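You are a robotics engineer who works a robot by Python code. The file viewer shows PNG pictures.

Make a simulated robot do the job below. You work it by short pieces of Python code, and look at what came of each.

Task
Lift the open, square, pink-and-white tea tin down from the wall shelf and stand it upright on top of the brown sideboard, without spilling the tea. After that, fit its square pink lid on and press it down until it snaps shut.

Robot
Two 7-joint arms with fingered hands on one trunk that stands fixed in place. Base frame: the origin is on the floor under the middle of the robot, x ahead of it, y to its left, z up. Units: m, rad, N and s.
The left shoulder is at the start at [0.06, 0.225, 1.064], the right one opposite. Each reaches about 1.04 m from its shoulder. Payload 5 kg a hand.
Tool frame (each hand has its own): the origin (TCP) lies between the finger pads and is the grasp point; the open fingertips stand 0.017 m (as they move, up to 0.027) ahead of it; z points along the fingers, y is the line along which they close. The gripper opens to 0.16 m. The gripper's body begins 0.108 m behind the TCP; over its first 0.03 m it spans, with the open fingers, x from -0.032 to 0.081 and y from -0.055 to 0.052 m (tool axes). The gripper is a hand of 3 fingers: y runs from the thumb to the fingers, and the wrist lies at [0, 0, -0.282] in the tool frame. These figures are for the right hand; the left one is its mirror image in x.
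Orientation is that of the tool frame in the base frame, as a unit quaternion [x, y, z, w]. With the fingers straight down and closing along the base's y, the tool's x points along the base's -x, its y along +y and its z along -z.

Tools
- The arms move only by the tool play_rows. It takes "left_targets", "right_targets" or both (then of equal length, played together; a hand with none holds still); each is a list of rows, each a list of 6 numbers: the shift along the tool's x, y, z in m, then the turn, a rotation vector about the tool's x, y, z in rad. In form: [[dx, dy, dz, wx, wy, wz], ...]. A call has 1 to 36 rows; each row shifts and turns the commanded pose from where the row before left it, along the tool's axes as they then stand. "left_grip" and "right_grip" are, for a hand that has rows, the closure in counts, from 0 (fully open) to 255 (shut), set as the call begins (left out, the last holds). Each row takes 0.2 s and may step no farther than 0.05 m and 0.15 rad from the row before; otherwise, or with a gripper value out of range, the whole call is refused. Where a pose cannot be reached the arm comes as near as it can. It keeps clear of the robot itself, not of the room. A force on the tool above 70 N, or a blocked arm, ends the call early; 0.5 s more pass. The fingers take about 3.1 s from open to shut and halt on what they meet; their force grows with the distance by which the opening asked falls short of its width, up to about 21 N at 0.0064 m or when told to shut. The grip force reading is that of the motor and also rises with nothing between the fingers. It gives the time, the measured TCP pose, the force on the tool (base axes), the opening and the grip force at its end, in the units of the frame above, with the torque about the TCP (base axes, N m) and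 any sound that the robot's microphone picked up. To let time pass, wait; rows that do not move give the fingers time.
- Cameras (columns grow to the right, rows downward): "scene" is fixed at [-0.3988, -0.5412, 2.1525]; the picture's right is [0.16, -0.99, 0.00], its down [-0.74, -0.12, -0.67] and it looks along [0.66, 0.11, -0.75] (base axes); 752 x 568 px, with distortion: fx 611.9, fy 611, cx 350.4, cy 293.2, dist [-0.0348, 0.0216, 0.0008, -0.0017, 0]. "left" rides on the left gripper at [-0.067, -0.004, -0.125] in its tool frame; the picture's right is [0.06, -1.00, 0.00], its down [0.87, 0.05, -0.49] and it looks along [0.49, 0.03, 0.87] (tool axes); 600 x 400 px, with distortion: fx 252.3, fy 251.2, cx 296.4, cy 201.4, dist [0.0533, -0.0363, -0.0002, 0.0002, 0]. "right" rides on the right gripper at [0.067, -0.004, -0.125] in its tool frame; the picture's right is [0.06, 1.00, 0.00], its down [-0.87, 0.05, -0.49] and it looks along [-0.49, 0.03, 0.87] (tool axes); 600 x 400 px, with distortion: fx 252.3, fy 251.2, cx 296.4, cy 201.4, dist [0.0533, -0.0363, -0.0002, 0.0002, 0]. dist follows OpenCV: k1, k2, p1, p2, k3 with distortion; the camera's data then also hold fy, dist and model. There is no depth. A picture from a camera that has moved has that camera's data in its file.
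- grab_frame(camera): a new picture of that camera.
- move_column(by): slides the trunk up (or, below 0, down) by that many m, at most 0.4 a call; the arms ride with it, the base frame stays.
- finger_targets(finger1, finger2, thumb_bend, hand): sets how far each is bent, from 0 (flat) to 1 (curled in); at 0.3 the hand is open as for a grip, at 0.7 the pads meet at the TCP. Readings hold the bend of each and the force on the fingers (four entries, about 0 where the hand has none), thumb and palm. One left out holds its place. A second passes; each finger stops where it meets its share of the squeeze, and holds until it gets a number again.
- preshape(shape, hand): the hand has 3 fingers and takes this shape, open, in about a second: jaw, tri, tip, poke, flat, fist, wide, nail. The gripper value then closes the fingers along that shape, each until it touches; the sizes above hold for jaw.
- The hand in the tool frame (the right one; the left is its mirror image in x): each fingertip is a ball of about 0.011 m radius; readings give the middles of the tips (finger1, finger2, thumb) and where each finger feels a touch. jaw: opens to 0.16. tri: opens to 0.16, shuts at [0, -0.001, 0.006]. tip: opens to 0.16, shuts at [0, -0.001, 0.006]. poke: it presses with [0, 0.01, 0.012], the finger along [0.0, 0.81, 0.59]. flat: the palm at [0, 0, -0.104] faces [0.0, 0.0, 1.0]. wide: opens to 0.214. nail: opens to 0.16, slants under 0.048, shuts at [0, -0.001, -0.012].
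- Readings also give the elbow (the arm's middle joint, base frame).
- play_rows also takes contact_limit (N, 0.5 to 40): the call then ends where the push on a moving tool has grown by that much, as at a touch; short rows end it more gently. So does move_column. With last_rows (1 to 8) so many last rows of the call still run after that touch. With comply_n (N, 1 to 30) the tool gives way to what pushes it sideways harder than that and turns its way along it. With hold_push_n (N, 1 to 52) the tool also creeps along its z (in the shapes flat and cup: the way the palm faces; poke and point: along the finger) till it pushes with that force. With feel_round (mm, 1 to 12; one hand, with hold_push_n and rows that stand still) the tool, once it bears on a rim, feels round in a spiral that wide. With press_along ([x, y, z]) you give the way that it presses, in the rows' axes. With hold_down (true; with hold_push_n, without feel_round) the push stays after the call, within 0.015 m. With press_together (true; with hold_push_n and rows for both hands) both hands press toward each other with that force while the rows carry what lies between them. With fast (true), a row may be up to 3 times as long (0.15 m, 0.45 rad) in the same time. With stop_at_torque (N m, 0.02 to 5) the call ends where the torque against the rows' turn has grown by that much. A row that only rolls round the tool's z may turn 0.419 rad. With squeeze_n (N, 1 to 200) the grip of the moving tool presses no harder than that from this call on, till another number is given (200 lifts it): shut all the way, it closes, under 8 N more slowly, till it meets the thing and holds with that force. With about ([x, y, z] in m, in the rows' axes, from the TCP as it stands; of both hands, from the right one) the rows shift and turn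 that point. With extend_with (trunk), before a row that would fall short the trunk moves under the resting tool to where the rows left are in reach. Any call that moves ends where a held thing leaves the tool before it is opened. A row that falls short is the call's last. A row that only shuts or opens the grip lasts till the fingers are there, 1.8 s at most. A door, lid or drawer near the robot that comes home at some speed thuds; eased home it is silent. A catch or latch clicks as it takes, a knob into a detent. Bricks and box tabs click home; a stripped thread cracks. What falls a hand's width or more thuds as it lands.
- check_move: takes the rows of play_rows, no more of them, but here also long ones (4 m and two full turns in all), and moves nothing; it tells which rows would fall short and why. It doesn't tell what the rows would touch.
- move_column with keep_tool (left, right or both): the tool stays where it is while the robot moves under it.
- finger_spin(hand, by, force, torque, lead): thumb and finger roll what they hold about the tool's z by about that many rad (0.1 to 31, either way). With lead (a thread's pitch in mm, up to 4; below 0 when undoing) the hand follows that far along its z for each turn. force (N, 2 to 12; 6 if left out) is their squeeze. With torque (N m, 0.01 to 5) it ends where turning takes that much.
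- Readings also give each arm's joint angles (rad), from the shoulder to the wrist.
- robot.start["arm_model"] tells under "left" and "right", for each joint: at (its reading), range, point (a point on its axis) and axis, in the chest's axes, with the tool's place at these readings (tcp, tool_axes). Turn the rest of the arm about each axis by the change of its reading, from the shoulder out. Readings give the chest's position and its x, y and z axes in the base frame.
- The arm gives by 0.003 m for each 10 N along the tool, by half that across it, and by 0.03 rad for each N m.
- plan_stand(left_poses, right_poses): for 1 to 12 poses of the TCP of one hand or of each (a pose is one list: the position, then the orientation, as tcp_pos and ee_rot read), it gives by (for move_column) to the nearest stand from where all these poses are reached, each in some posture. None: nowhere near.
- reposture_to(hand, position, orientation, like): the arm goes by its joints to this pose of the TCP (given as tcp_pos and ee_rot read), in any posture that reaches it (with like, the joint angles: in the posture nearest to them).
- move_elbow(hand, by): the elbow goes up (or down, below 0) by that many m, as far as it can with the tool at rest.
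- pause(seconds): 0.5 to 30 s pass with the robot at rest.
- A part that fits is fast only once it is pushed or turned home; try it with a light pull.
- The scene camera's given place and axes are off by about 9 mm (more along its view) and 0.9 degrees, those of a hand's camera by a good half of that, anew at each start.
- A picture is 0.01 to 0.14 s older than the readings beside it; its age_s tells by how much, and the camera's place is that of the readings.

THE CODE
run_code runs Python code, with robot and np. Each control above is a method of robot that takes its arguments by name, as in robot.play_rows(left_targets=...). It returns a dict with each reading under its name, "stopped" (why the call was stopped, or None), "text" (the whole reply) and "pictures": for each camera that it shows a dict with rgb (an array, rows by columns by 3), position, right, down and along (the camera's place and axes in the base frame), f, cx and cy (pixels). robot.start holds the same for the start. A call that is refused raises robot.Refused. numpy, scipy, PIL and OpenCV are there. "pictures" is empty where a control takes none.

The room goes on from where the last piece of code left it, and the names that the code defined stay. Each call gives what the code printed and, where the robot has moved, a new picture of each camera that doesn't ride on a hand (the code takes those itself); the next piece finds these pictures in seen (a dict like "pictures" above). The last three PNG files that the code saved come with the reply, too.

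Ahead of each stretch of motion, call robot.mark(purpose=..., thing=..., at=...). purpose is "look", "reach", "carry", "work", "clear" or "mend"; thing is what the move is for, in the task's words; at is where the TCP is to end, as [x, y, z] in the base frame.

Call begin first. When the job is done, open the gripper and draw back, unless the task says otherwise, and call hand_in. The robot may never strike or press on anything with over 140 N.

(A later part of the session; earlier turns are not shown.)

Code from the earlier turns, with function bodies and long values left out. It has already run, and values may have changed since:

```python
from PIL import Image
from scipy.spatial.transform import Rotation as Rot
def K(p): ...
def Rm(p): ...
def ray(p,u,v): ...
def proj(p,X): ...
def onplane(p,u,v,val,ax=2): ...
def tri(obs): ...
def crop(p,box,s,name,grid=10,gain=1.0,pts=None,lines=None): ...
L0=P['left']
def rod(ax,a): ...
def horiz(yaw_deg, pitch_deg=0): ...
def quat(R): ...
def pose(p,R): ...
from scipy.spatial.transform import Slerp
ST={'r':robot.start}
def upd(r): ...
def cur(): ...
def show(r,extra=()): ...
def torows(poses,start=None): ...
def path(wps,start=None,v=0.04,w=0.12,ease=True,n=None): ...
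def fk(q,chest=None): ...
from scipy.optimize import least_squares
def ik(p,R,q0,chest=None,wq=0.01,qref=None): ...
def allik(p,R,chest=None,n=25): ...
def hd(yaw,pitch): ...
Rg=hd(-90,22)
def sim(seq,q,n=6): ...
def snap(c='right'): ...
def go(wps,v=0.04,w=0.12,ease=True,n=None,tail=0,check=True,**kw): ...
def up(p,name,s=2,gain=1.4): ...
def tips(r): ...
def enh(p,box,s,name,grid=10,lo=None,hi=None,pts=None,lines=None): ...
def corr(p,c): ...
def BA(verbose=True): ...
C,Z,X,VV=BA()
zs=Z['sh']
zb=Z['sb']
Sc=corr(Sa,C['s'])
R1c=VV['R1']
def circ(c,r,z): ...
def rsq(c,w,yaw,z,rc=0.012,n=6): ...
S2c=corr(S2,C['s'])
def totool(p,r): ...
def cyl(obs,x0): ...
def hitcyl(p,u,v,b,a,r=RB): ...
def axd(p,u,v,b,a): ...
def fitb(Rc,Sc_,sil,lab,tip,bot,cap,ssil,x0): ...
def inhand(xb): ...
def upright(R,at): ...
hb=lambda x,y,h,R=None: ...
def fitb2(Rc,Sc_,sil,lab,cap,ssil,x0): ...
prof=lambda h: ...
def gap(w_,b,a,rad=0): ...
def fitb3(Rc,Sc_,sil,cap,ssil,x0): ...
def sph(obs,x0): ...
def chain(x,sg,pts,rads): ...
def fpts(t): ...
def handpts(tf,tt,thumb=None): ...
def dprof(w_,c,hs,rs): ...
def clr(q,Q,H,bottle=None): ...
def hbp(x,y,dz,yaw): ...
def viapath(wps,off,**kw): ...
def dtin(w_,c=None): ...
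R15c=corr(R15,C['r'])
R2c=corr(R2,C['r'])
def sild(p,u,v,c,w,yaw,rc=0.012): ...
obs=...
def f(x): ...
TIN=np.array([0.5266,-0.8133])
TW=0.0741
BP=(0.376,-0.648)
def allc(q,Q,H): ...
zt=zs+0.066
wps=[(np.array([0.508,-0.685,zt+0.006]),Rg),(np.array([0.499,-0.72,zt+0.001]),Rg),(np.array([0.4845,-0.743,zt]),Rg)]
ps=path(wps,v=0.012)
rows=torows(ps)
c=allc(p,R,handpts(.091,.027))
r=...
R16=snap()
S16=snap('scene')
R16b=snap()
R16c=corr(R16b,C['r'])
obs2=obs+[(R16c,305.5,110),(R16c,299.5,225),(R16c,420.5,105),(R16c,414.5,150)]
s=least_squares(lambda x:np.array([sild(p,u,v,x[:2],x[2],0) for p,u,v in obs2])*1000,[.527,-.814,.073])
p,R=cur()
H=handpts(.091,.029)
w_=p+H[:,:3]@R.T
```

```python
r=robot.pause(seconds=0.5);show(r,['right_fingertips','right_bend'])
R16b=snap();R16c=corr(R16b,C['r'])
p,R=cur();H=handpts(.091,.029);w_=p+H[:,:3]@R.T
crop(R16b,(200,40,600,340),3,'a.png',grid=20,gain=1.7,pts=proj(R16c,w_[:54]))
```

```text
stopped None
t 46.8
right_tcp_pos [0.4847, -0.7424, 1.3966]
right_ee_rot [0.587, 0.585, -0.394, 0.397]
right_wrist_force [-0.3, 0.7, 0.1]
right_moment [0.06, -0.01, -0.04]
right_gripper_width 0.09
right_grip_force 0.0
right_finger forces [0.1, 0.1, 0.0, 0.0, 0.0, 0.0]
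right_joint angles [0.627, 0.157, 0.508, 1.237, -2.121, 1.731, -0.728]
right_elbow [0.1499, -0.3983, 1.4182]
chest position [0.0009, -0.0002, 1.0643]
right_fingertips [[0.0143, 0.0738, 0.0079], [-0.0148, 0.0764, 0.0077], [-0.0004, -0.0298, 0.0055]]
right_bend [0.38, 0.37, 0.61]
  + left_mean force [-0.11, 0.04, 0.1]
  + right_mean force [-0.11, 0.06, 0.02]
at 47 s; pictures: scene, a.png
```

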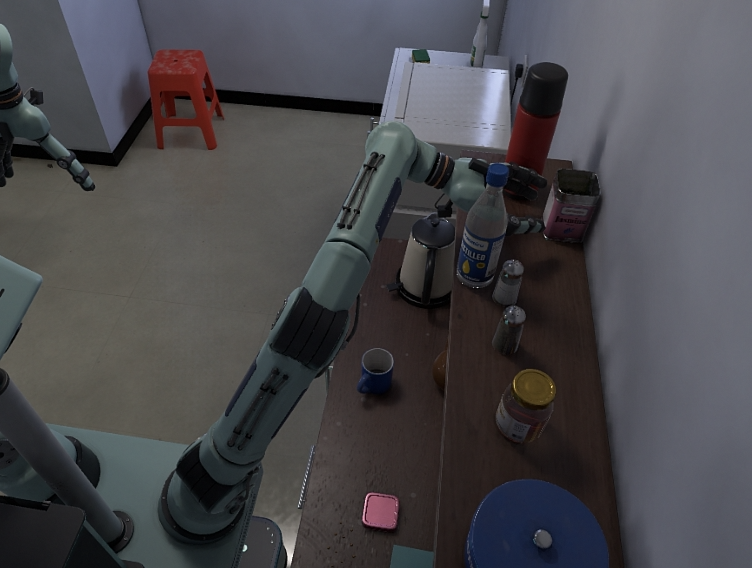

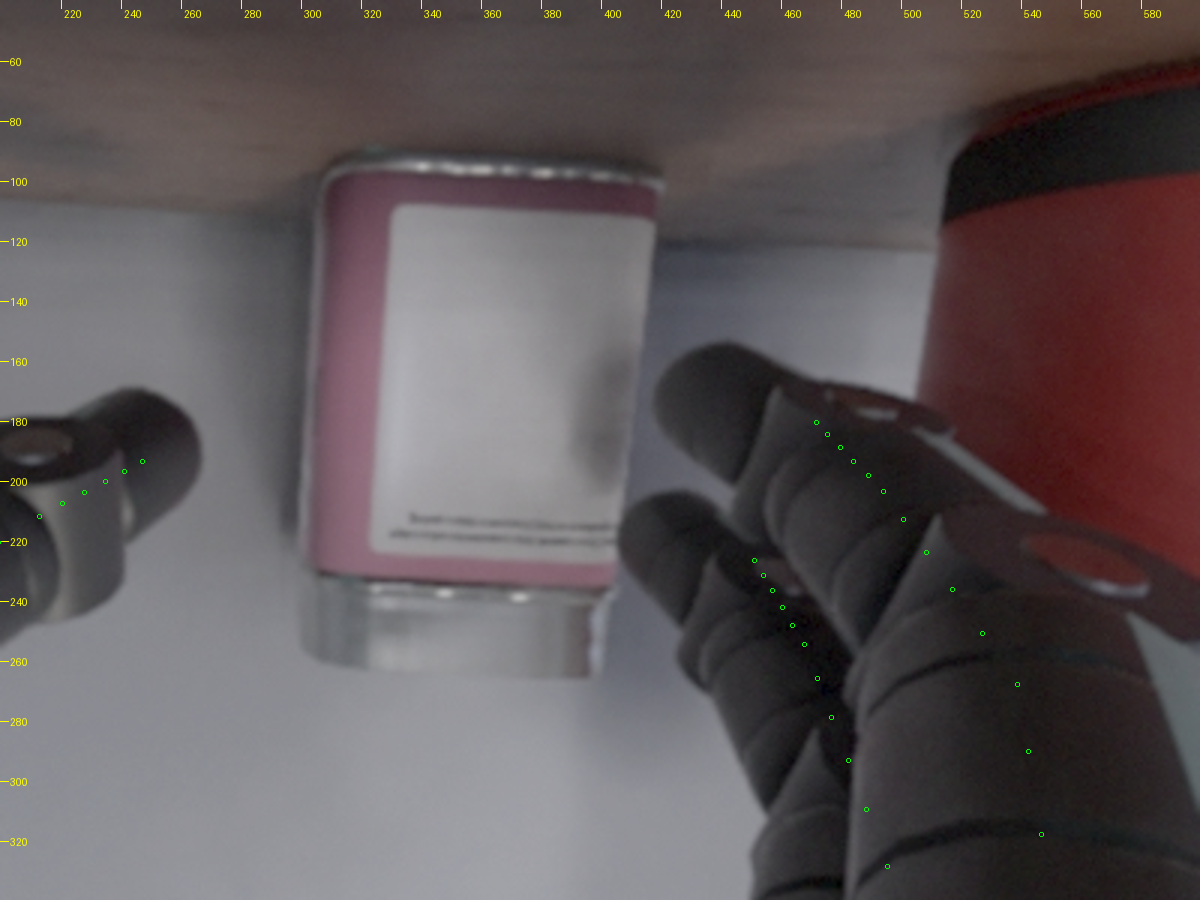

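```python
r=robot.pause(seconds=1.2);show(r,['right_fingertips','right_bend'])
ft=np.array(r['right_fingertips']);tf=ft[:2,1].mean();tt=-ft[2,1]
wps=[(np.array([0.487,-0.762,zt]),Rg),(np.array([0.4925,-0.781,zt]),Rg),(np.array([0.497,-0.795,zt]),Rg),(np.array([0.4985,-0.806,zt]),Rg)]
ps=path(wps,v=0.007)
for q,Q in ps: print(q.round(4),allc(q,Q,handpts(tf,tt)))
R16b=snap();R16c=corr(R16b,C['r'])
p,R=cur();H=handpts(tf,tt);w_=p+H[:,:3]@R.T
crop(R16b,(200,40,600,340),3,'a.png',grid=20,gain=1.7,pts=proj(R16c,w_[:54]))
print(robot.check_move(right_targets=torows(ps))['text'])
```

```text
stopped None
t 48.0
right_tcp_pos [0.4847, -0.7424, 1.3966]
right_ee_rot [0.587, 0.585, -0.394, 0.397]
right_wrist_force [-1.2, 0.1, -0.4]
right_moment [0.01, 0.01, 0.02]
right_gripper_width 0.1045
right_grip_force 0.1
right_finger forces [0.0, 0.0, 0.0, 0.0, 0.0, 0.1]
right_joint angles [0.627, 0.157, 0.508, 1.237, -2.121, 1.731, -0.728]
right_elbow [0.1499, -0.3983, 1.4182]
chest position [0.0009, -0.0002, 1.0643]
right_fingertips [[0.0151, 0.0904, 0.0075], [-0.0151, 0.0899, 0.0059], [-0.0003, -0.0287, 0.0041]]
right_bend [0.3, 0.3, 0.61]
  + left_mean force [-0.04, 0.19, -0.09]
  + right_mean force [0.07, 0.18, -0.06]
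[ 0.4848 -0.7446  1.3963] {'salt': 61, 'pep': 161, 'flask': 9, 'shelf': 35, 'wall': 85, 'bottle': 13, 'tin': 17}
[ 0.4851 -0.7489  1.3956] {'salt': 61, 'pep': 161, 'flask': 9, 'shelf': 34, 'wall': 81, 'bottle': 16, 'tin': 14}
[ 0.4859 -0.7553  1.3949] {'salt': 62, 'pep': 162, 'flask': 9, 'shelf': 34, 'wall': 75, 'bottle': 19, 'tin': 10}
[ 0.487  -0.7618  1.3946] {'salt': 64, 'pep': 163, 'flask': 9, 'shelf': 33, 'wall': 68, 'bottle': 21, 'tin': 7}
[ 0.4884 -0.7682  1.3946] {'salt': 66, 'pep': 165, 'flask': 9, 'shelf': 33, 'wall': 62, 'bottle': 22, 'tin': 5}
[ 0.4904 -0.7744  1.3946] {'salt': 69, 'pep': 167, 'flask': 9, 'shelf': 33, 'wall': 55, 'bottle': 24, 'tin': 6}
[ 0.4924 -0.7806  1.3946] {'salt': 73, 'pep': 170, 'flask': 9, 'shelf': 33, 'wall': 49, 'bottle': 27, 'tin': 6}
[ 0.4945 -0.7868  1.3946] {'salt': 77, 'pep': 173, 'flask': 8, 'shelf': 33, 'wall': 43, 'bottle': 29, 'tin': 7}
[ 0.4966 -0.7931  1.3946] {'salt': 81, 'pep': 176, 'flask': 8, 'shelf': 33, 'wall': 37, 'bottle': 31, 'tin': 7}
[ 0.4978 -0.7995  1.3946] {'salt': 85, 'pep': 179, 'flask': 9, 'shelf': 33, 'wall': 30, 'bottle': 32, 'tin': 6}
[ 0.4983 -0.8038  1.3946] {'salt': 87, 'pep': 180, 'flask': 9, 'shelf': 33, 'wall': 26, 'bottle': 33, 'tin': 4}
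[ 0.4985 -0.806   1.3946] {'salt': 88, 'pep': 181, 'flask': 10, 'shelf': 33, 'wall': 24, 'bottle': 33, 'tin': 4}
every row is in reach
right fingertips at the last pose, as now bent (base frame): [[0.589, -0.806, 1.376], [0.589, -0.817, 1.404], [0.47, -0.809, 1.391]]
at 48 s; pictures: scene, a.png
```

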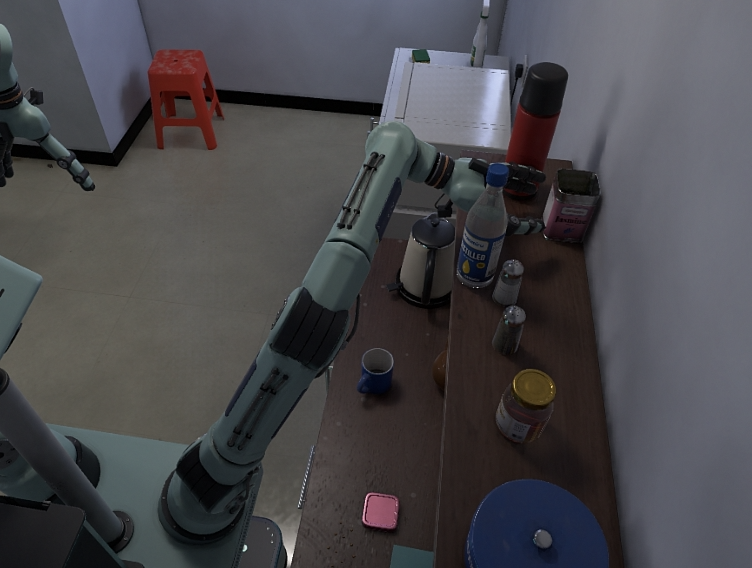

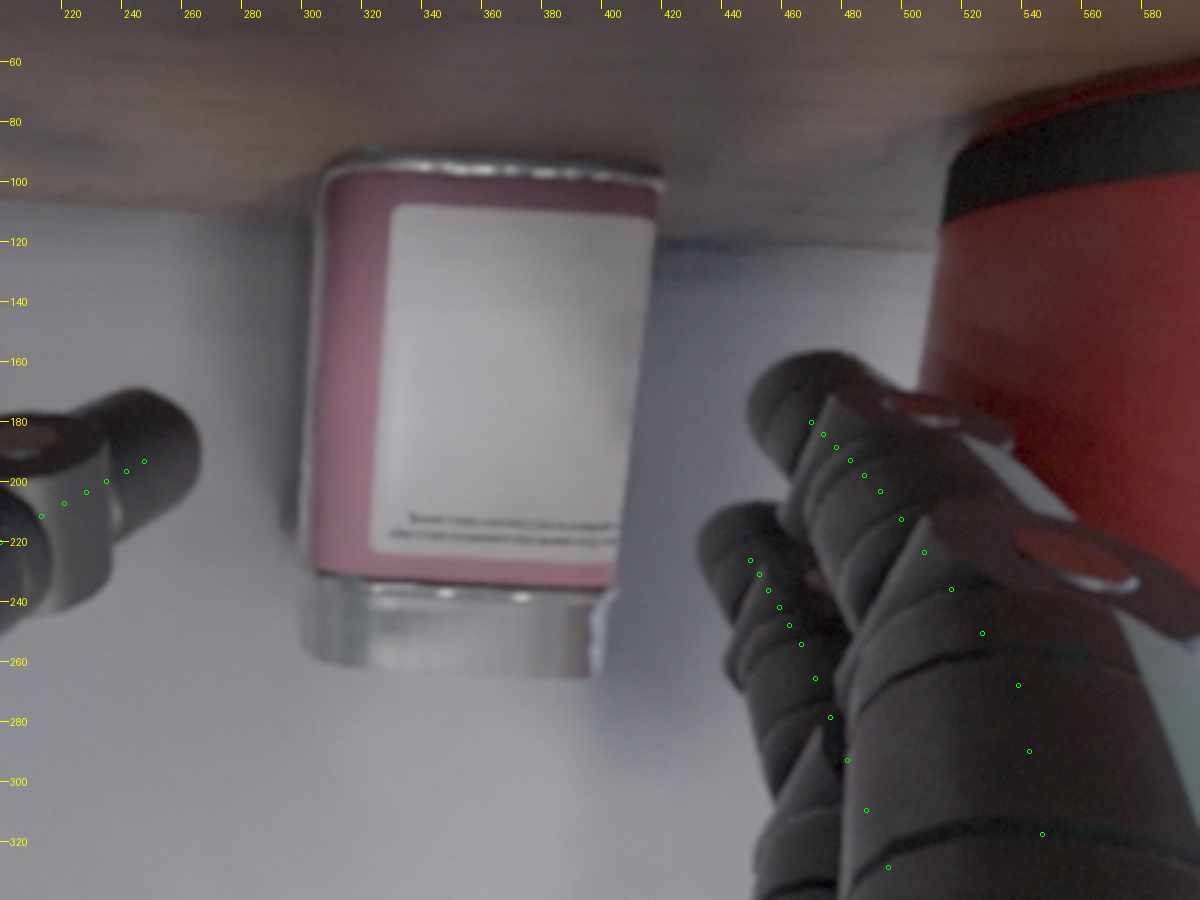

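```python
wps=[(np.array([0.4885,-0.762,zt]),Rg),(np.array([0.494,-0.781,zt]),Rg),(np.array([0.498,-0.795,zt]),Rg),(np.array([0.4995,-0.806,zt]),Rg)]
r=go(wps,v=0.007,contact_limit=4);show(r,['right_fingertips','right_bend'])
r17=r;R17=snap();S17=snap('scene');R17c=corr(R17,C['r'])
p,R=cur();print(allc(p,R,handpts(tf,tt)))
crop(R17,(100,0,600,400),2,'a.png',grid=20,gain=1.7,lines=[proj(R17c,rsq(TIN,TW,0,zs+h)) for h in [0,.0935]])
crop(S17,(470,110,620,270),6,'c.png',gain=1.7)
```

```text
stopped None
t 51.2
right_tcp_pos [0.5019, -0.8049, 1.3922]
right_ee_rot [0.585, 0.586, -0.398, 0.395]
right_wrist_force [0.0, -0.1, 0.0]
right_moment [0.01, -0.02, 0.01]
right_gripper_width 0.1036
right_grip_force 0.0
right_finger forces [0.1, 0.1, 0.0, 0.1, 0.0, 0.0]
right_joint angles [0.648, 0.276, 0.473, 1.025, -2.093, 1.632, -0.803]
right_elbow [0.1851, -0.4214, 1.395]
chest position [0.0009, -0.0002, 1.0643]
right_fingertips [[0.0148, 0.0913, 0.0061], [-0.0152, 0.091, 0.0059], [0.0003, -0.0274, 0.0043]]
right_bend [0.3, 0.3, 0.62]
  + right joints allow a turn about the tool's z of [3.84, -2.094]
{'salt': 91, 'pep': 184, 'flask': 6, 'shelf': 30, 'wall': 25, 'bottle': 37, 'tin': 5}
at 51 s; pictures: scene, a.png, c.png
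```

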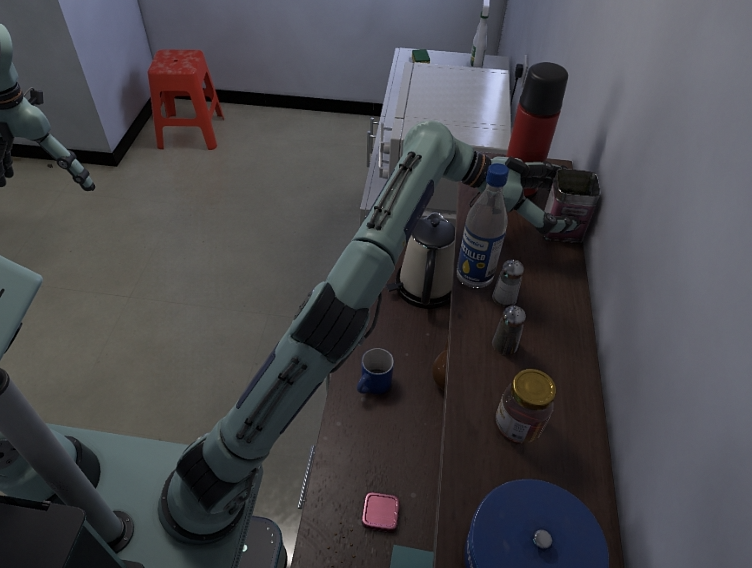

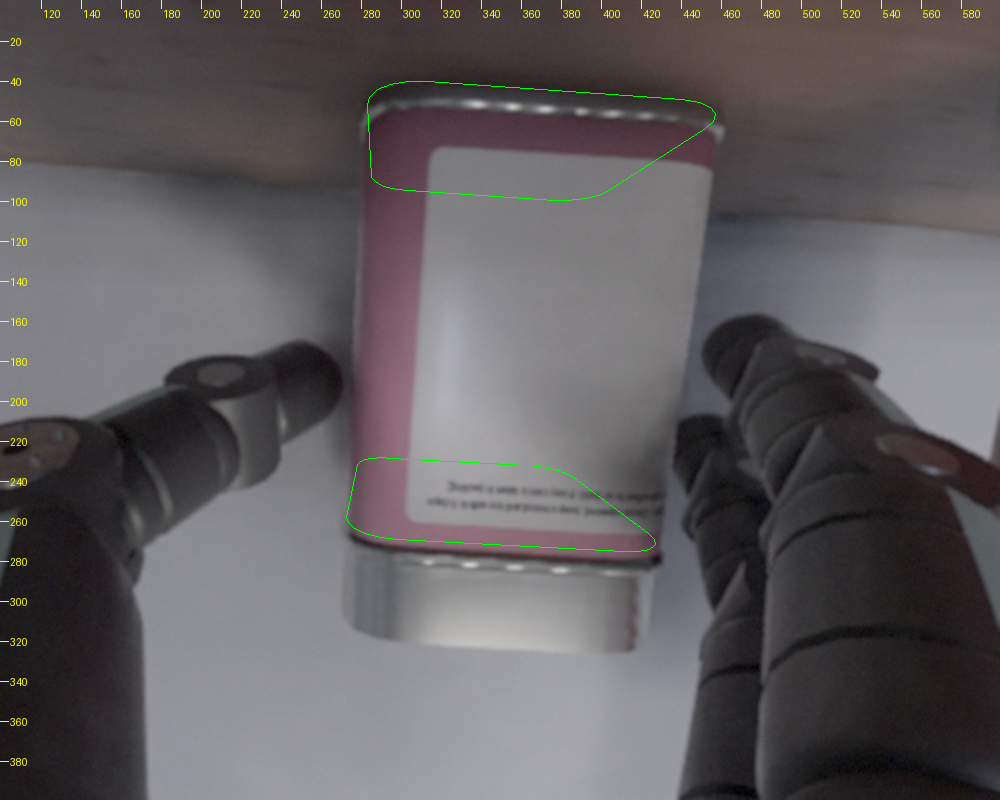

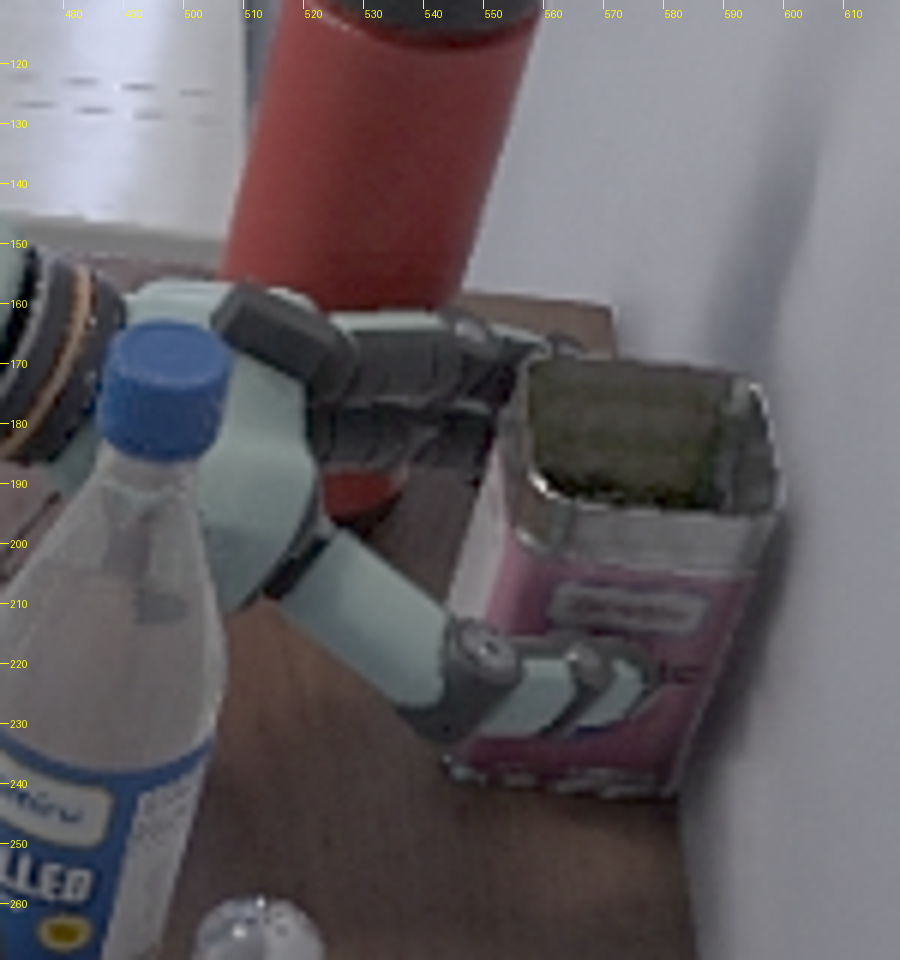

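```python
r=robot.finger_targets(finger1=0.42,finger2=0.42,thumb_bend=0.675,hand='right');show(r,['right_fingertips','right_bend'])
if r['right_finger forces'][4]<6:
    r=robot.pause(seconds=0.8);show(r,['right_fingertips','right_bend'])
r18=r;R18=snap();S18=snap('scene');R18c=corr(R18,C['r'])
crop(R18,(100,0,600,400),2,'a.png',grid=20,gain=1.7,lines=[proj(R18c,rsq(TIN,TW,0,zs+h)) for h in [0,.0935]])
crop(S18,(470,110,620,270),6,'c.png',gain=1.7)
```

```text
stopped None
t 53.2
right_tcp_pos [0.5009, -0.8064, 1.3928]
right_ee_rot [0.585, 0.586, -0.398, 0.395]
right_wrist_force [1.4, -0.8, -0.1]
right_moment [0.0, 0.0, 0.01]
right_gripper_width 0.0799
right_grip_force 1.0
right_finger forces [1.6, 0.0, 0.0, 0.0, 0.9, 0.0]
right_joint angles [0.649, 0.274, 0.473, 1.028, -2.091, 1.628, -0.801]
right_elbow [0.1834, -0.4222, 1.3919]
chest position [0.001, -0.0003, 1.0643]
right_fingertips [[0.0148, 0.0757, 0.007], [-0.015, 0.0782, 0.0075], [0.0, -0.0186, 0.0054]]
right_bend [0.38, 0.36, 0.67]
  + left_mean force [0.1, 0.02, 0.02]
  + right_mean force [0.28, -0.11, -0.06]
  + right_touch [[0.015, 0.0644, 0.0069], None, [-0.0006, -0.0081, 0.006]]
stopped None
t 54.1
right_tcp_pos [0.5011, -0.806, 1.3934]
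right_ee_rot [0.584, 0.586, -0.398, 0.396]
right_wrist_force [-1.2, -0.5, -0.5]
right_moment [0.01, -0.01, 0.01]
right_gripper_width 0.0786
right_grip_force 3.2
right_finger forces [2.6, 0.3, 0.1, 0.0, 3.4, 0.0]
right_joint angles [0.651, 0.272, 0.473, 1.03, -2.089, 1.627, -0.799]
right_elbow [0.1854, -0.4228, 1.3953]
chest position [0.0008, -0.0002, 1.0643]
right_fingertips [[0.015, 0.0752, 0.0066], [-0.015, 0.0782, 0.0075], [-0.0004, -0.0158, 0.0047]]
right_bend [0.37, 0.36, 0.67]
  + left_mean force [0.17, -0.17, -0.28]
  + right_mean force [-0.18, 0.12, 0.01]
  + right_touch [[0.0144, 0.0678, 0.0067], None, [0.0003, -0.0052, 0.0034]]
at 54 s; pictures: scene, a.png, c.png
```

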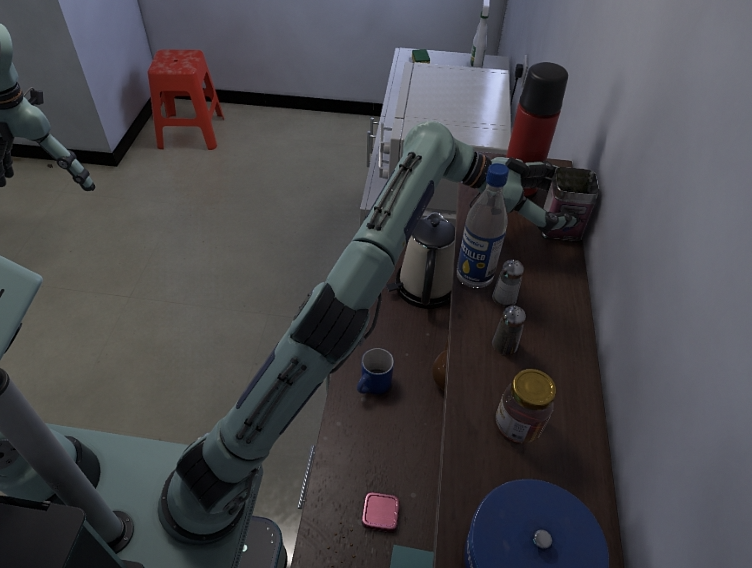

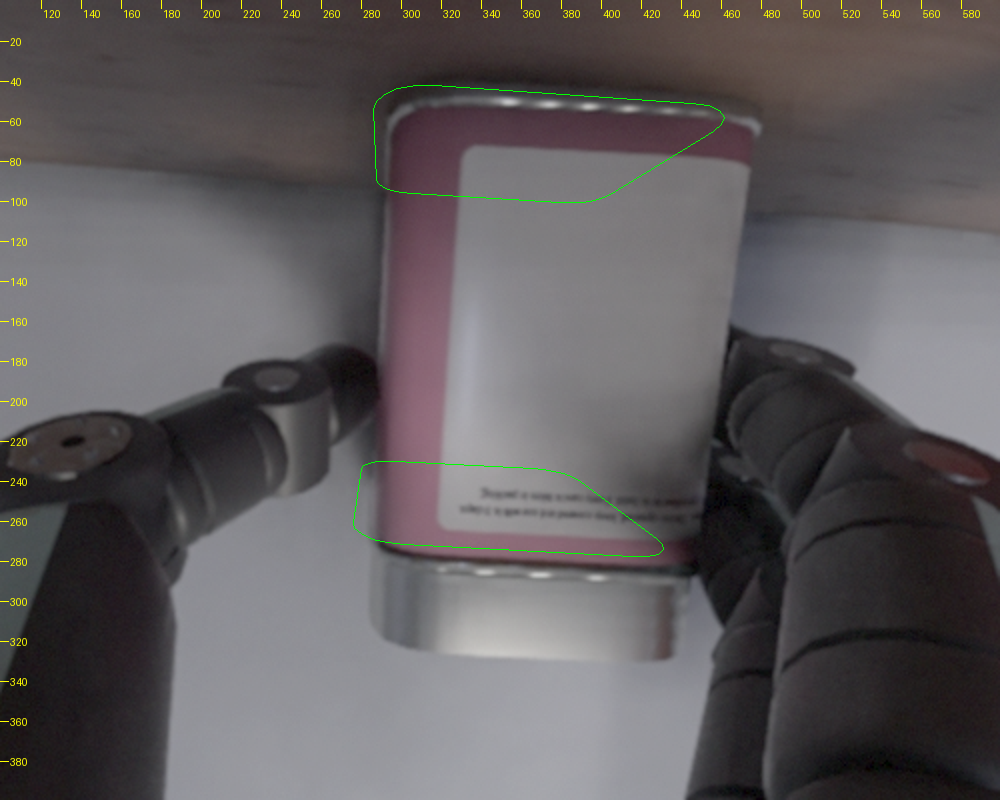

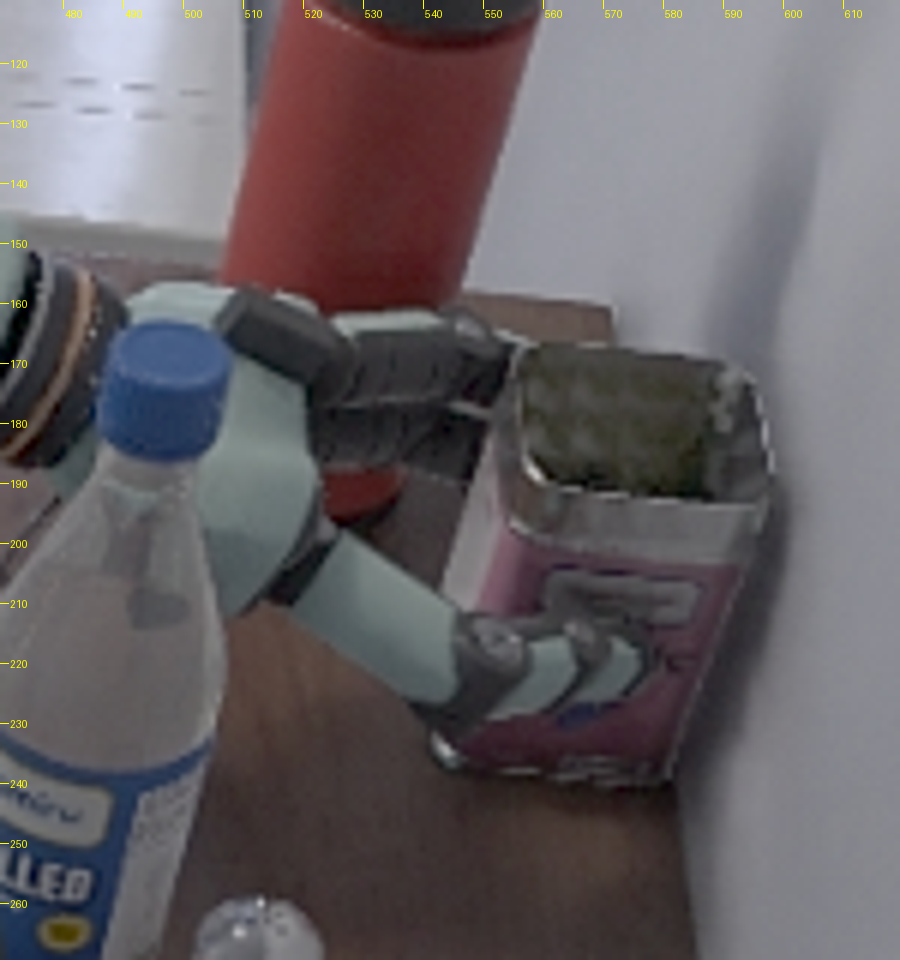

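```python
r=robot.finger_targets(finger1=0.5,finger2=0.5,thumb_bend=0.74,hand='right');show(r,['right_fingertips','right_bend'])
r18=r;R18=snap();S18=snap('scene');R18c=corr(R18,C['r'])
crop(R18,(100,0,600,400),2,'a.png',grid=20,gain=1.7,lines=[proj(R18c,rsq(TIN,TW,0,zs+h)) for h in [0,.0935]])
crop(S18,(470,110,620,270),6,'c.png',gain=1.7)
```

```text
stopped None
t 54.9
right_tcp_pos [0.5008, -0.8053, 1.3939]
right_ee_rot [0.584, 0.586, -0.397, 0.396]
right_wrist_force [1.1, -0.4, 0.4]
right_moment [0.03, -0.05, -0.05]
right_gripper_width 0.077
right_grip_force 14.9
right_finger forces [7.5, 8.1, 0.0, 0.0, 14.8, 0.0]
right_joint angles [0.651, 0.274, 0.473, 1.028, -2.089, 1.627, -0.799]
right_elbow [0.1824, -0.4221, 1.3929]
chest position [0.001, -0.0002, 1.0643]
right_fingertips [[0.0149, 0.0749, 0.0067], [-0.0153, 0.0741, 0.0071], [0.0001, -0.015, 0.005]]
right_bend [0.38, 0.38, 0.69]
  + left_mean force [-0.21, 0.14, 0.18]
  + right_mean force [0.14, 0.26, 0.42]
  + right_touch [[0.0149, 0.0672, 0.0075], [-0.0149, 0.0674, 0.007], [0.0, -0.0062, 0.0053]]
at 55 s; pictures: scene, a.png, c.png
```

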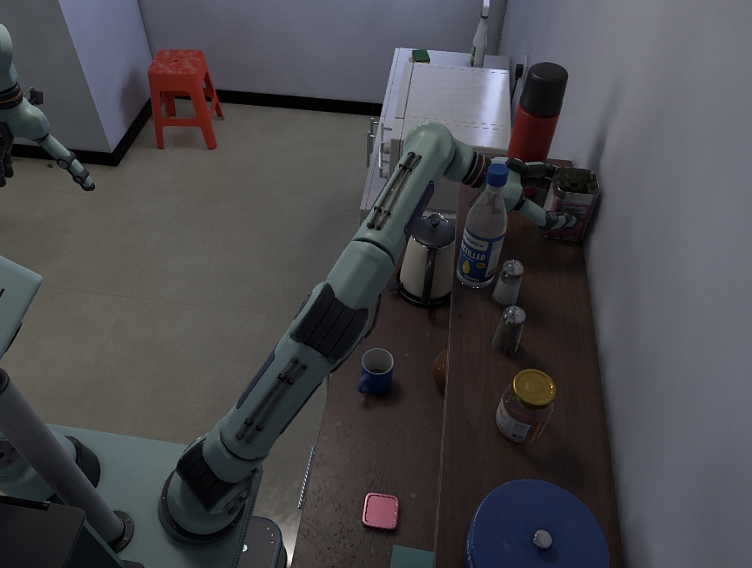

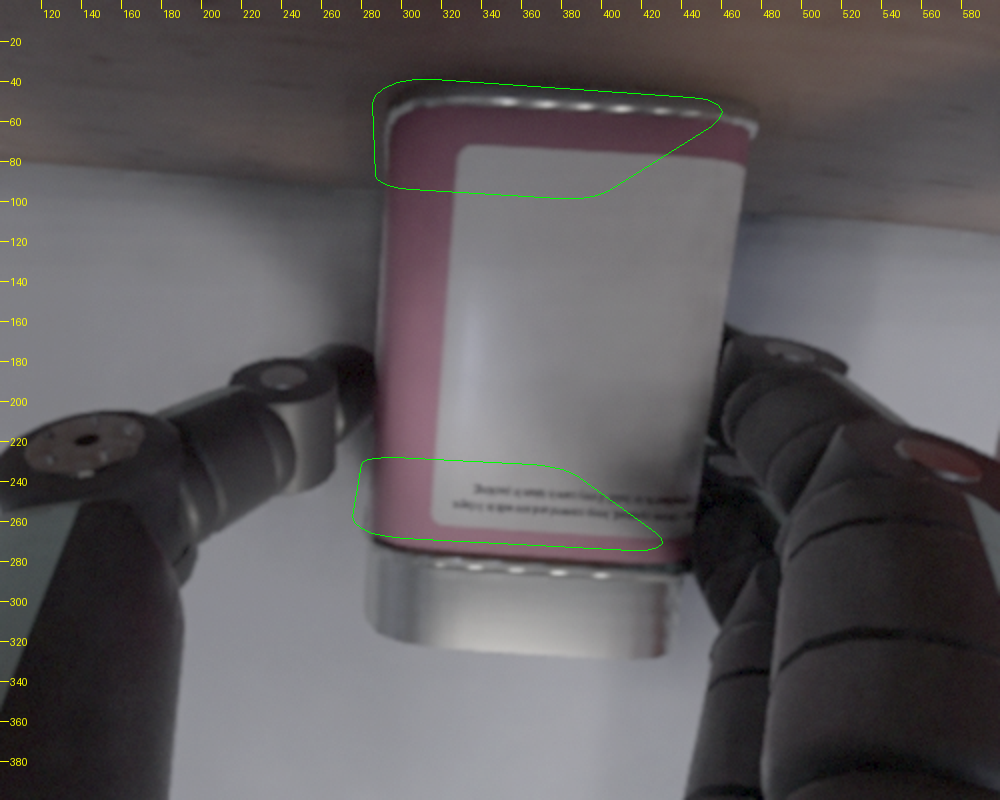

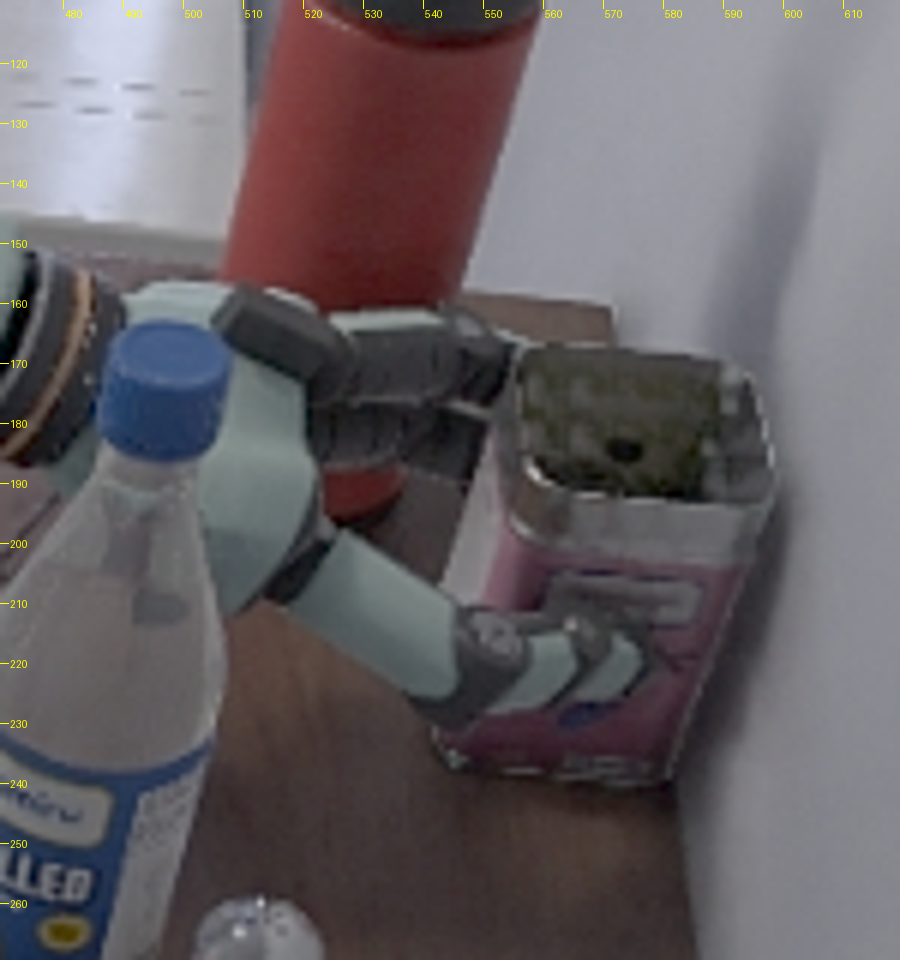

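```python
pG,RG=cur();Ht=handpts(.0745,.015)
robot.mark(purpose='carry',thing='tea tin',at=[0.29,-0.475,0.86])
wps=[(pG+[-0.005,0.005,0.010],Rg),(np.array([0.491,-0.765,pG[2]+0.018]),Rg)]
ps=path(wps,v=0.012)
for q,Q in ps: print(q.round(4),clr(q,Q,Ht,BP))
r=robot.play_rows(right_targets=torows(ps)+[[0.]*6]*2);show(r,['right_fingertips','right_bend'])
r19=r;R19=snap();S19=snap('scene')
Image.fromarray(np.hstack([R18['rgb'],R19['rgb']])).save('a.png')
crop(S19,(470,110,620,270),6,'c.png',gain=1.7)
```

```text
[ 0.4994 -0.8044  1.3968] {'salt': 96, 'pep': 191, 'flask': 6, 'shelf': 35, 'wall': 26, 'bottle': 34}
[ 0.4967 -0.8019  1.4022] {'salt': 94, 'pep': 189, 'flask': 8, 'shelf': 41, 'wall': 28, 'bottle': 31}
[ 0.4938 -0.794   1.4073] {'salt': 89, 'pep': 185, 'flask': 11, 'shelf': 46, 'wall': 36, 'bottle': 28}
[ 0.4922 -0.7847  1.4101] {'salt': 85, 'pep': 181, 'flask': 12, 'shelf': 49, 'wall': 45, 'bottle': 27}
[ 0.4913 -0.7749  1.4115] {'salt': 82, 'pep': 179, 'flask': 13, 'shelf': 50, 'wall': 55, 'bottle': 25}
[ 0.491  -0.7683  1.4119] {'salt': 81, 'pep': 178, 'flask': 13, 'shelf': 51, 'wall': 62, 'bottle': 25}
[ 0.491  -0.765   1.4119] {'salt': 80, 'pep': 178, 'flask': 13, 'shelf': 51, 'wall': 65, 'bottle': 25}
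stopped None
t 56.9
right_tcp_pos [0.4888, -0.7647, 1.4098]
right_ee_rot [0.586, 0.587, -0.395, 0.395]
right_wrist_force [-0.6, -0.3, -2.1]
right_moment [-0.02, 0.05, 0.03]
right_gripper_width 0.0771
right_grip_force 14.7
right_finger forces [7.1, 8.0, 0.0, 0.0, 14.9, 0.0]
right_joint angles [0.592, 0.201, 0.461, 1.114, -2.108, 1.709, -0.805]
right_elbow [0.1644, -0.4043, 1.409]
chest position [0.0009, -0.0004, 1.0643]
right_fingertips [[0.0149, 0.0749, 0.0067], [-0.0153, 0.0741, 0.0071], [-0.0003, -0.0162, 0.0051]]
right_bend [0.38, 0.38, 0.69]
  + left_mean force [-0.13, -0.19, 0.05]
  + right_mean force [0.06, 0.27, -2.42]
  + right_touch [[0.0151, 0.0669, 0.0068], [-0.0155, 0.0668, 0.0068], [-0.0002, -0.0077, 0.005]]
  + right joints allow a turn about the tool's z of [3.84, -2.094]
at 57 s; pictures: scene, a.png, c.png
```

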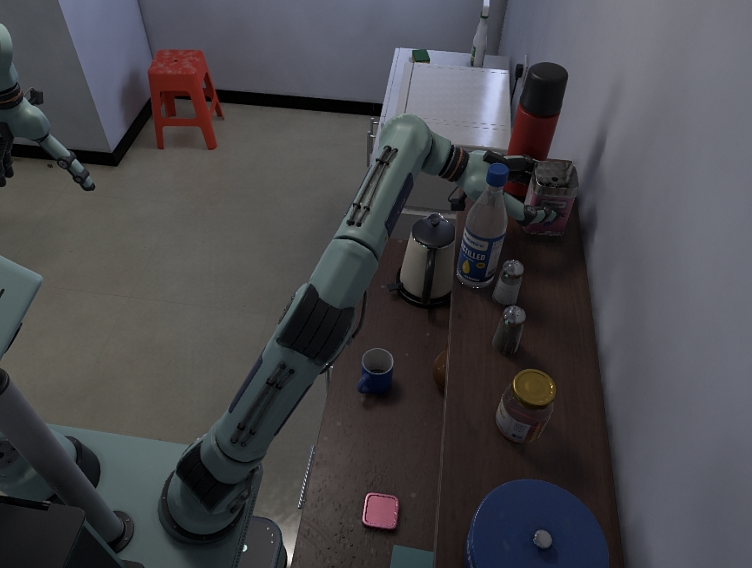

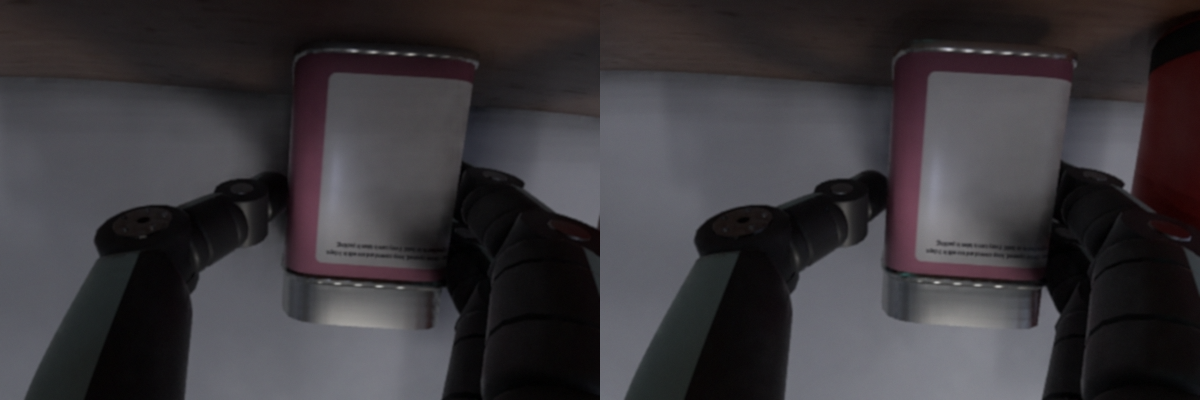

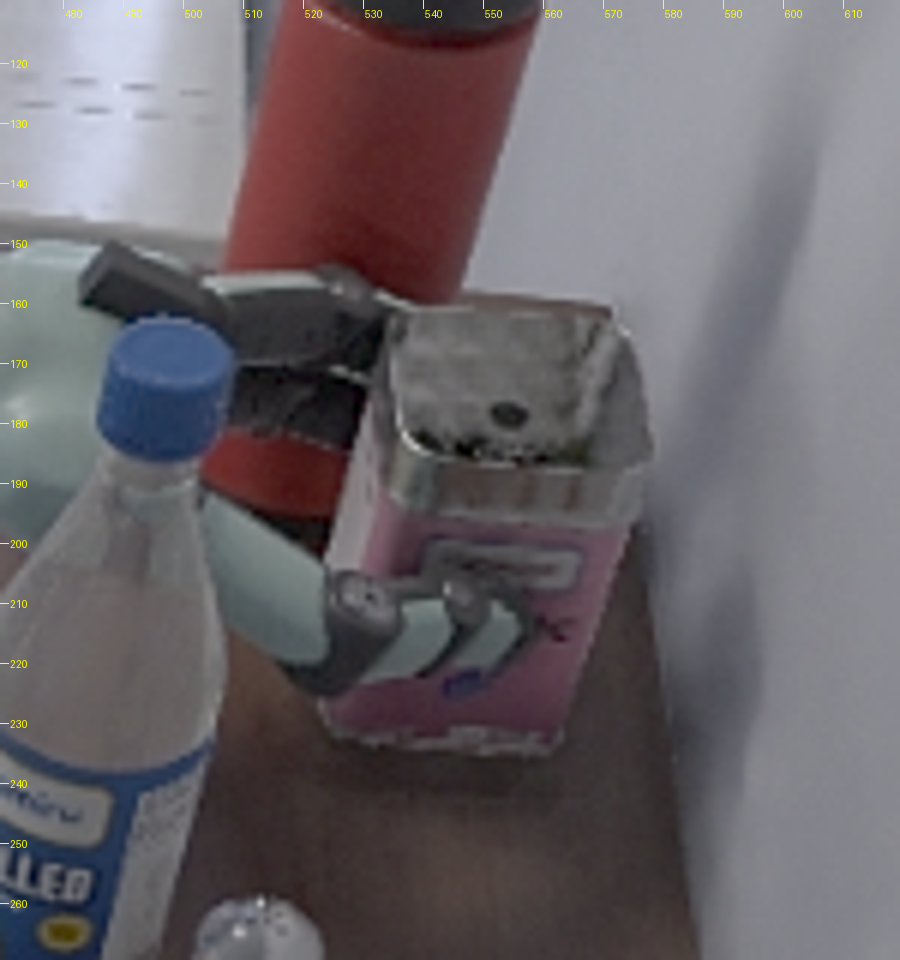

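```python
L0c=VV['L0']
print('tissue base',[onplane(L0c,u,v,zb).round(3) for u,v in [(551,222.5),(536,250)]],'top',tri([(L0c,569,236),(Sc,393,544.5)]))
print('things',[onplane(L0c,u,v,zb).round(3) for u,v in [(540,275),(575,290),(590,290)]])
print('mug handle',tri([(VV['R0'],181,33),(Sc,359,388)]),tri([(L0c,585,114),(VV['R0'],181,33)]))
print('teapot',onplane(VV['R0'],78,80,zb+.05),onplane(VV['R0'],52,30,zb+.07))
enh(L0,(480,180,600,400),5,'a.png',grid=20)
def simq(seq,q,z0,n=6):
    z=z0
    for name,p,R,zc in seq:
        p0,R0_,_=fk(q,[0,0,z]); sl=Slerp([0,1],Rot.from_matrix([R0_,R])); za=z;em=0
        for a in np.linspace(0,1,n+1)[1:]:
            z=za+a*(zc-za)
            q,e=ik(p0+a*(np.array(p)-p0),sl(a).as_matrix(),q,[0,0,z],wq=0.02);em=max(em,e)
        pts=fk(q,[0,0,z])[2]
        print('  ',name,q.round(2),'err',round(em,3),'elbow',pts[3].round(2),'wrist',pts[5].round(2))
    return q
q0=np.array(ST['r']['right_joint angles'])
for yaw,zc in [(-90,0.76),(-105,0.8),(-115,0.85)]:
    Q=hd(yaw,22);print(yaw,zc)
    simq([('out',[0.50,-0.52,1.42],Rg,1.064),('mid',[0.30,-0.48,1.30],Q,1.064),('low',[0.27,-0.48,1.30-(1.064-zc)],Q,zc),('set',[0.26,-0.48,0.86],Q,zc),('back',[0.26,-0.42,0.92],hd(yaw,35),zc),
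      ('prelid',[0.15,-0.50,0.93],hd(-90,90),zc),('lid',[0.129,-0.5335,0.805],hd(-90,90),zc),('on',[0.28,-0.49,0.915],hd(yaw,90),zc)],q0,1.064)
```

```text
tissue base [array([ 0.041, -0.569,  0.794]), array([-0.073, -0.564,  0.794])] top (array([ 0.0393, -0.5666,  0.8643]), [0.0008, 0.0008])
things [array([-0.196, -0.626,  0.794]), array([-0.292, -0.805,  0.794]), array([-0.301, -0.873,  0.794])]
mug handle (array([ 0.4014, -0.4436,  0.8575]), [0.0006, 0.0006]) (array([ 0.4029, -0.4379,  0.8724]), [0.0013, 0.0013])
teapot [ 0.4935 -0.6702  0.8444] [ 0.4067 -0.6768  0.8644]
-90 0.76
   out [ 0.07  0.19  0.44  1.35 -2.61  2.49 -1.02] err 0.0 elbow [ 0.17 -0.35  1.43] wrist [ 0.5  -0.26  1.53]
   mid [ 0.   -0.32  0.36  2.19 -2.2   2.35 -0.53] err 0.0 elbow [-0.03 -0.35  1.44] wrist [ 0.3  -0.22  1.41]
   low [-0.01 -0.4   0.36  2.24 -2.18  2.35 -0.56] err 0.0 elbow [-0.06 -0.34  1.13] wrist [ 0.27 -0.22  1.1 ]
   set [-0.16 -0.29  0.16  2.57 -2.06  2.19 -0.04] err 0.014 elbow [-0.02 -0.37  1.13] wrist [ 0.26 -0.22  0.97]
   back [-0.18 -0.36  0.33  2.31 -1.91  2.36 -0.37] err 0.0 elbow [-0.05 -0.36  1.12] wrist [ 0.26 -0.19  1.08]
   prelid [-0.15 -0.66 -0.3   1.78 -1.51  2.45 -1.25] err 0.0 elbow [-0.15 -0.38  1.07] wrist [ 0.15 -0.5   1.21]
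   lid [-0.3  -0.84 -0.54  2.07 -1.5   2.15 -1.  ] err 0.0 elbow [-0.2  -0.42  1.  ] wrist [ 0.13 -0.53  1.09]
   on [-0.47 -0.43 -0.5   1.71 -1.36  2.24 -0.92] err 0.0 elbow [-0.05 -0.43  1.09] wrist [ 0.28 -0.49  1.2 ]
-105 0.8
   out [ 0.07  0.19  0.44  1.35 -2.61  2.49 -1.02] err 0.0 elbow [ 0.17 -0.35  1.43] wrist [ 0.5  -0.26  1.53]
   mid [ 0.09 -0.15  0.4   2.05 -2.5   2.79 -0.73] err 0.0 elbow [ 0.04 -0.35  1.45] wrist [ 0.37 -0.23  1.41]
   low [ 0.07 -0.23  0.38  2.12 -2.47  2.77 -0.73] err 0.0 elbow [ 0.   -0.34  1.18] wrist [ 0.34 -0.23  1.14]
   set [-0.16 -0.05  0.04  2.5  -2.02  2.28  0.2 ] err 0.0 elbow [ 0.08 -0.36  1.18] wrist [ 0.33 -0.23  0.97]
   back [-0.23 -0.19  0.19  2.29 -1.92  2.47 -0.15] err 0.0 elbow [ 0.02 -0.36  1.18] wrist [ 0.32 -0.2   1.08]
   prelid [-0.26 -0.72 -0.36  1.9  -1.5   2.37 -1.11] err 0.0 elbow [-0.17 -0.41  1.08] wrist [ 0.15 -0.5   1.21]
   lid [-0.38 -0.9  -0.61  2.16 -1.55  2.11 -0.91] err 0.0 elbow [-0.21 -0.44  1.01] wrist [ 0.13 -0.53  1.09]
   on [-0.6  -0.5  -0.59  1.82 -1.37  2.15 -0.52] err 0.0 elbow [-0.06 -0.45  1.11] wrist [ 0.28 -0.49  1.2 ]
-115 0.85
   out [ 0.07  0.19  0.44  1.35 -2.61  2.49 -1.02] err 0.0 elbow [ 0.17 -0.35  1.43] wrist [ 0.5  -0.26  1.53]
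   mid [ 0.92 -0.13  1.1   1.95 -2.49  2.85 -0.75] err 0.03 elbow [ 0.07 -0.32  1.46] wrist [ 0.41 -0.24  1.41]
   low [ 0.71 -0.21  0.86  2.02 -2.34  2.72 -0.64] err 0.0 elbow [ 0.03 -0.3   1.24] wrist [ 0.38 -0.24  1.19]
   set [ 0.59  0.17  0.71  2.45 -2.03  2.37  0.37] err 0.0 elbow [ 0.15 -0.39  1.21] wrist [ 0.37 -0.24  0.97]
   back [ 0.53 -0.1   0.79  2.31 -1.7   2.26  0.16] err 0.0 elbow [ 0.06 -0.33  1.24] wrist [ 0.36 -0.21  1.08]
   prelid [ 0.24 -0.64 -0.3   2.04 -1.08  1.87 -1.12] err 0.0 elbow [-0.15 -0.31  1.19] wrist [ 0.15 -0.5   1.21]
   lid [ 0.17 -0.62 -0.61  2.26 -1.06  1.44 -0.98] err 0.0 elbow [-0.15 -0.33  1.18] wrist [ 0.13 -0.53  1.09]
   on [ 0.15 -0.36 -0.26  1.95 -0.93  1.69 -0.43] err 0.0 elbow [-0.05 -0.35  1.22] wrist [ 0.28 -0.49  1.2 ]
at 57 s; pictures: a.png
```

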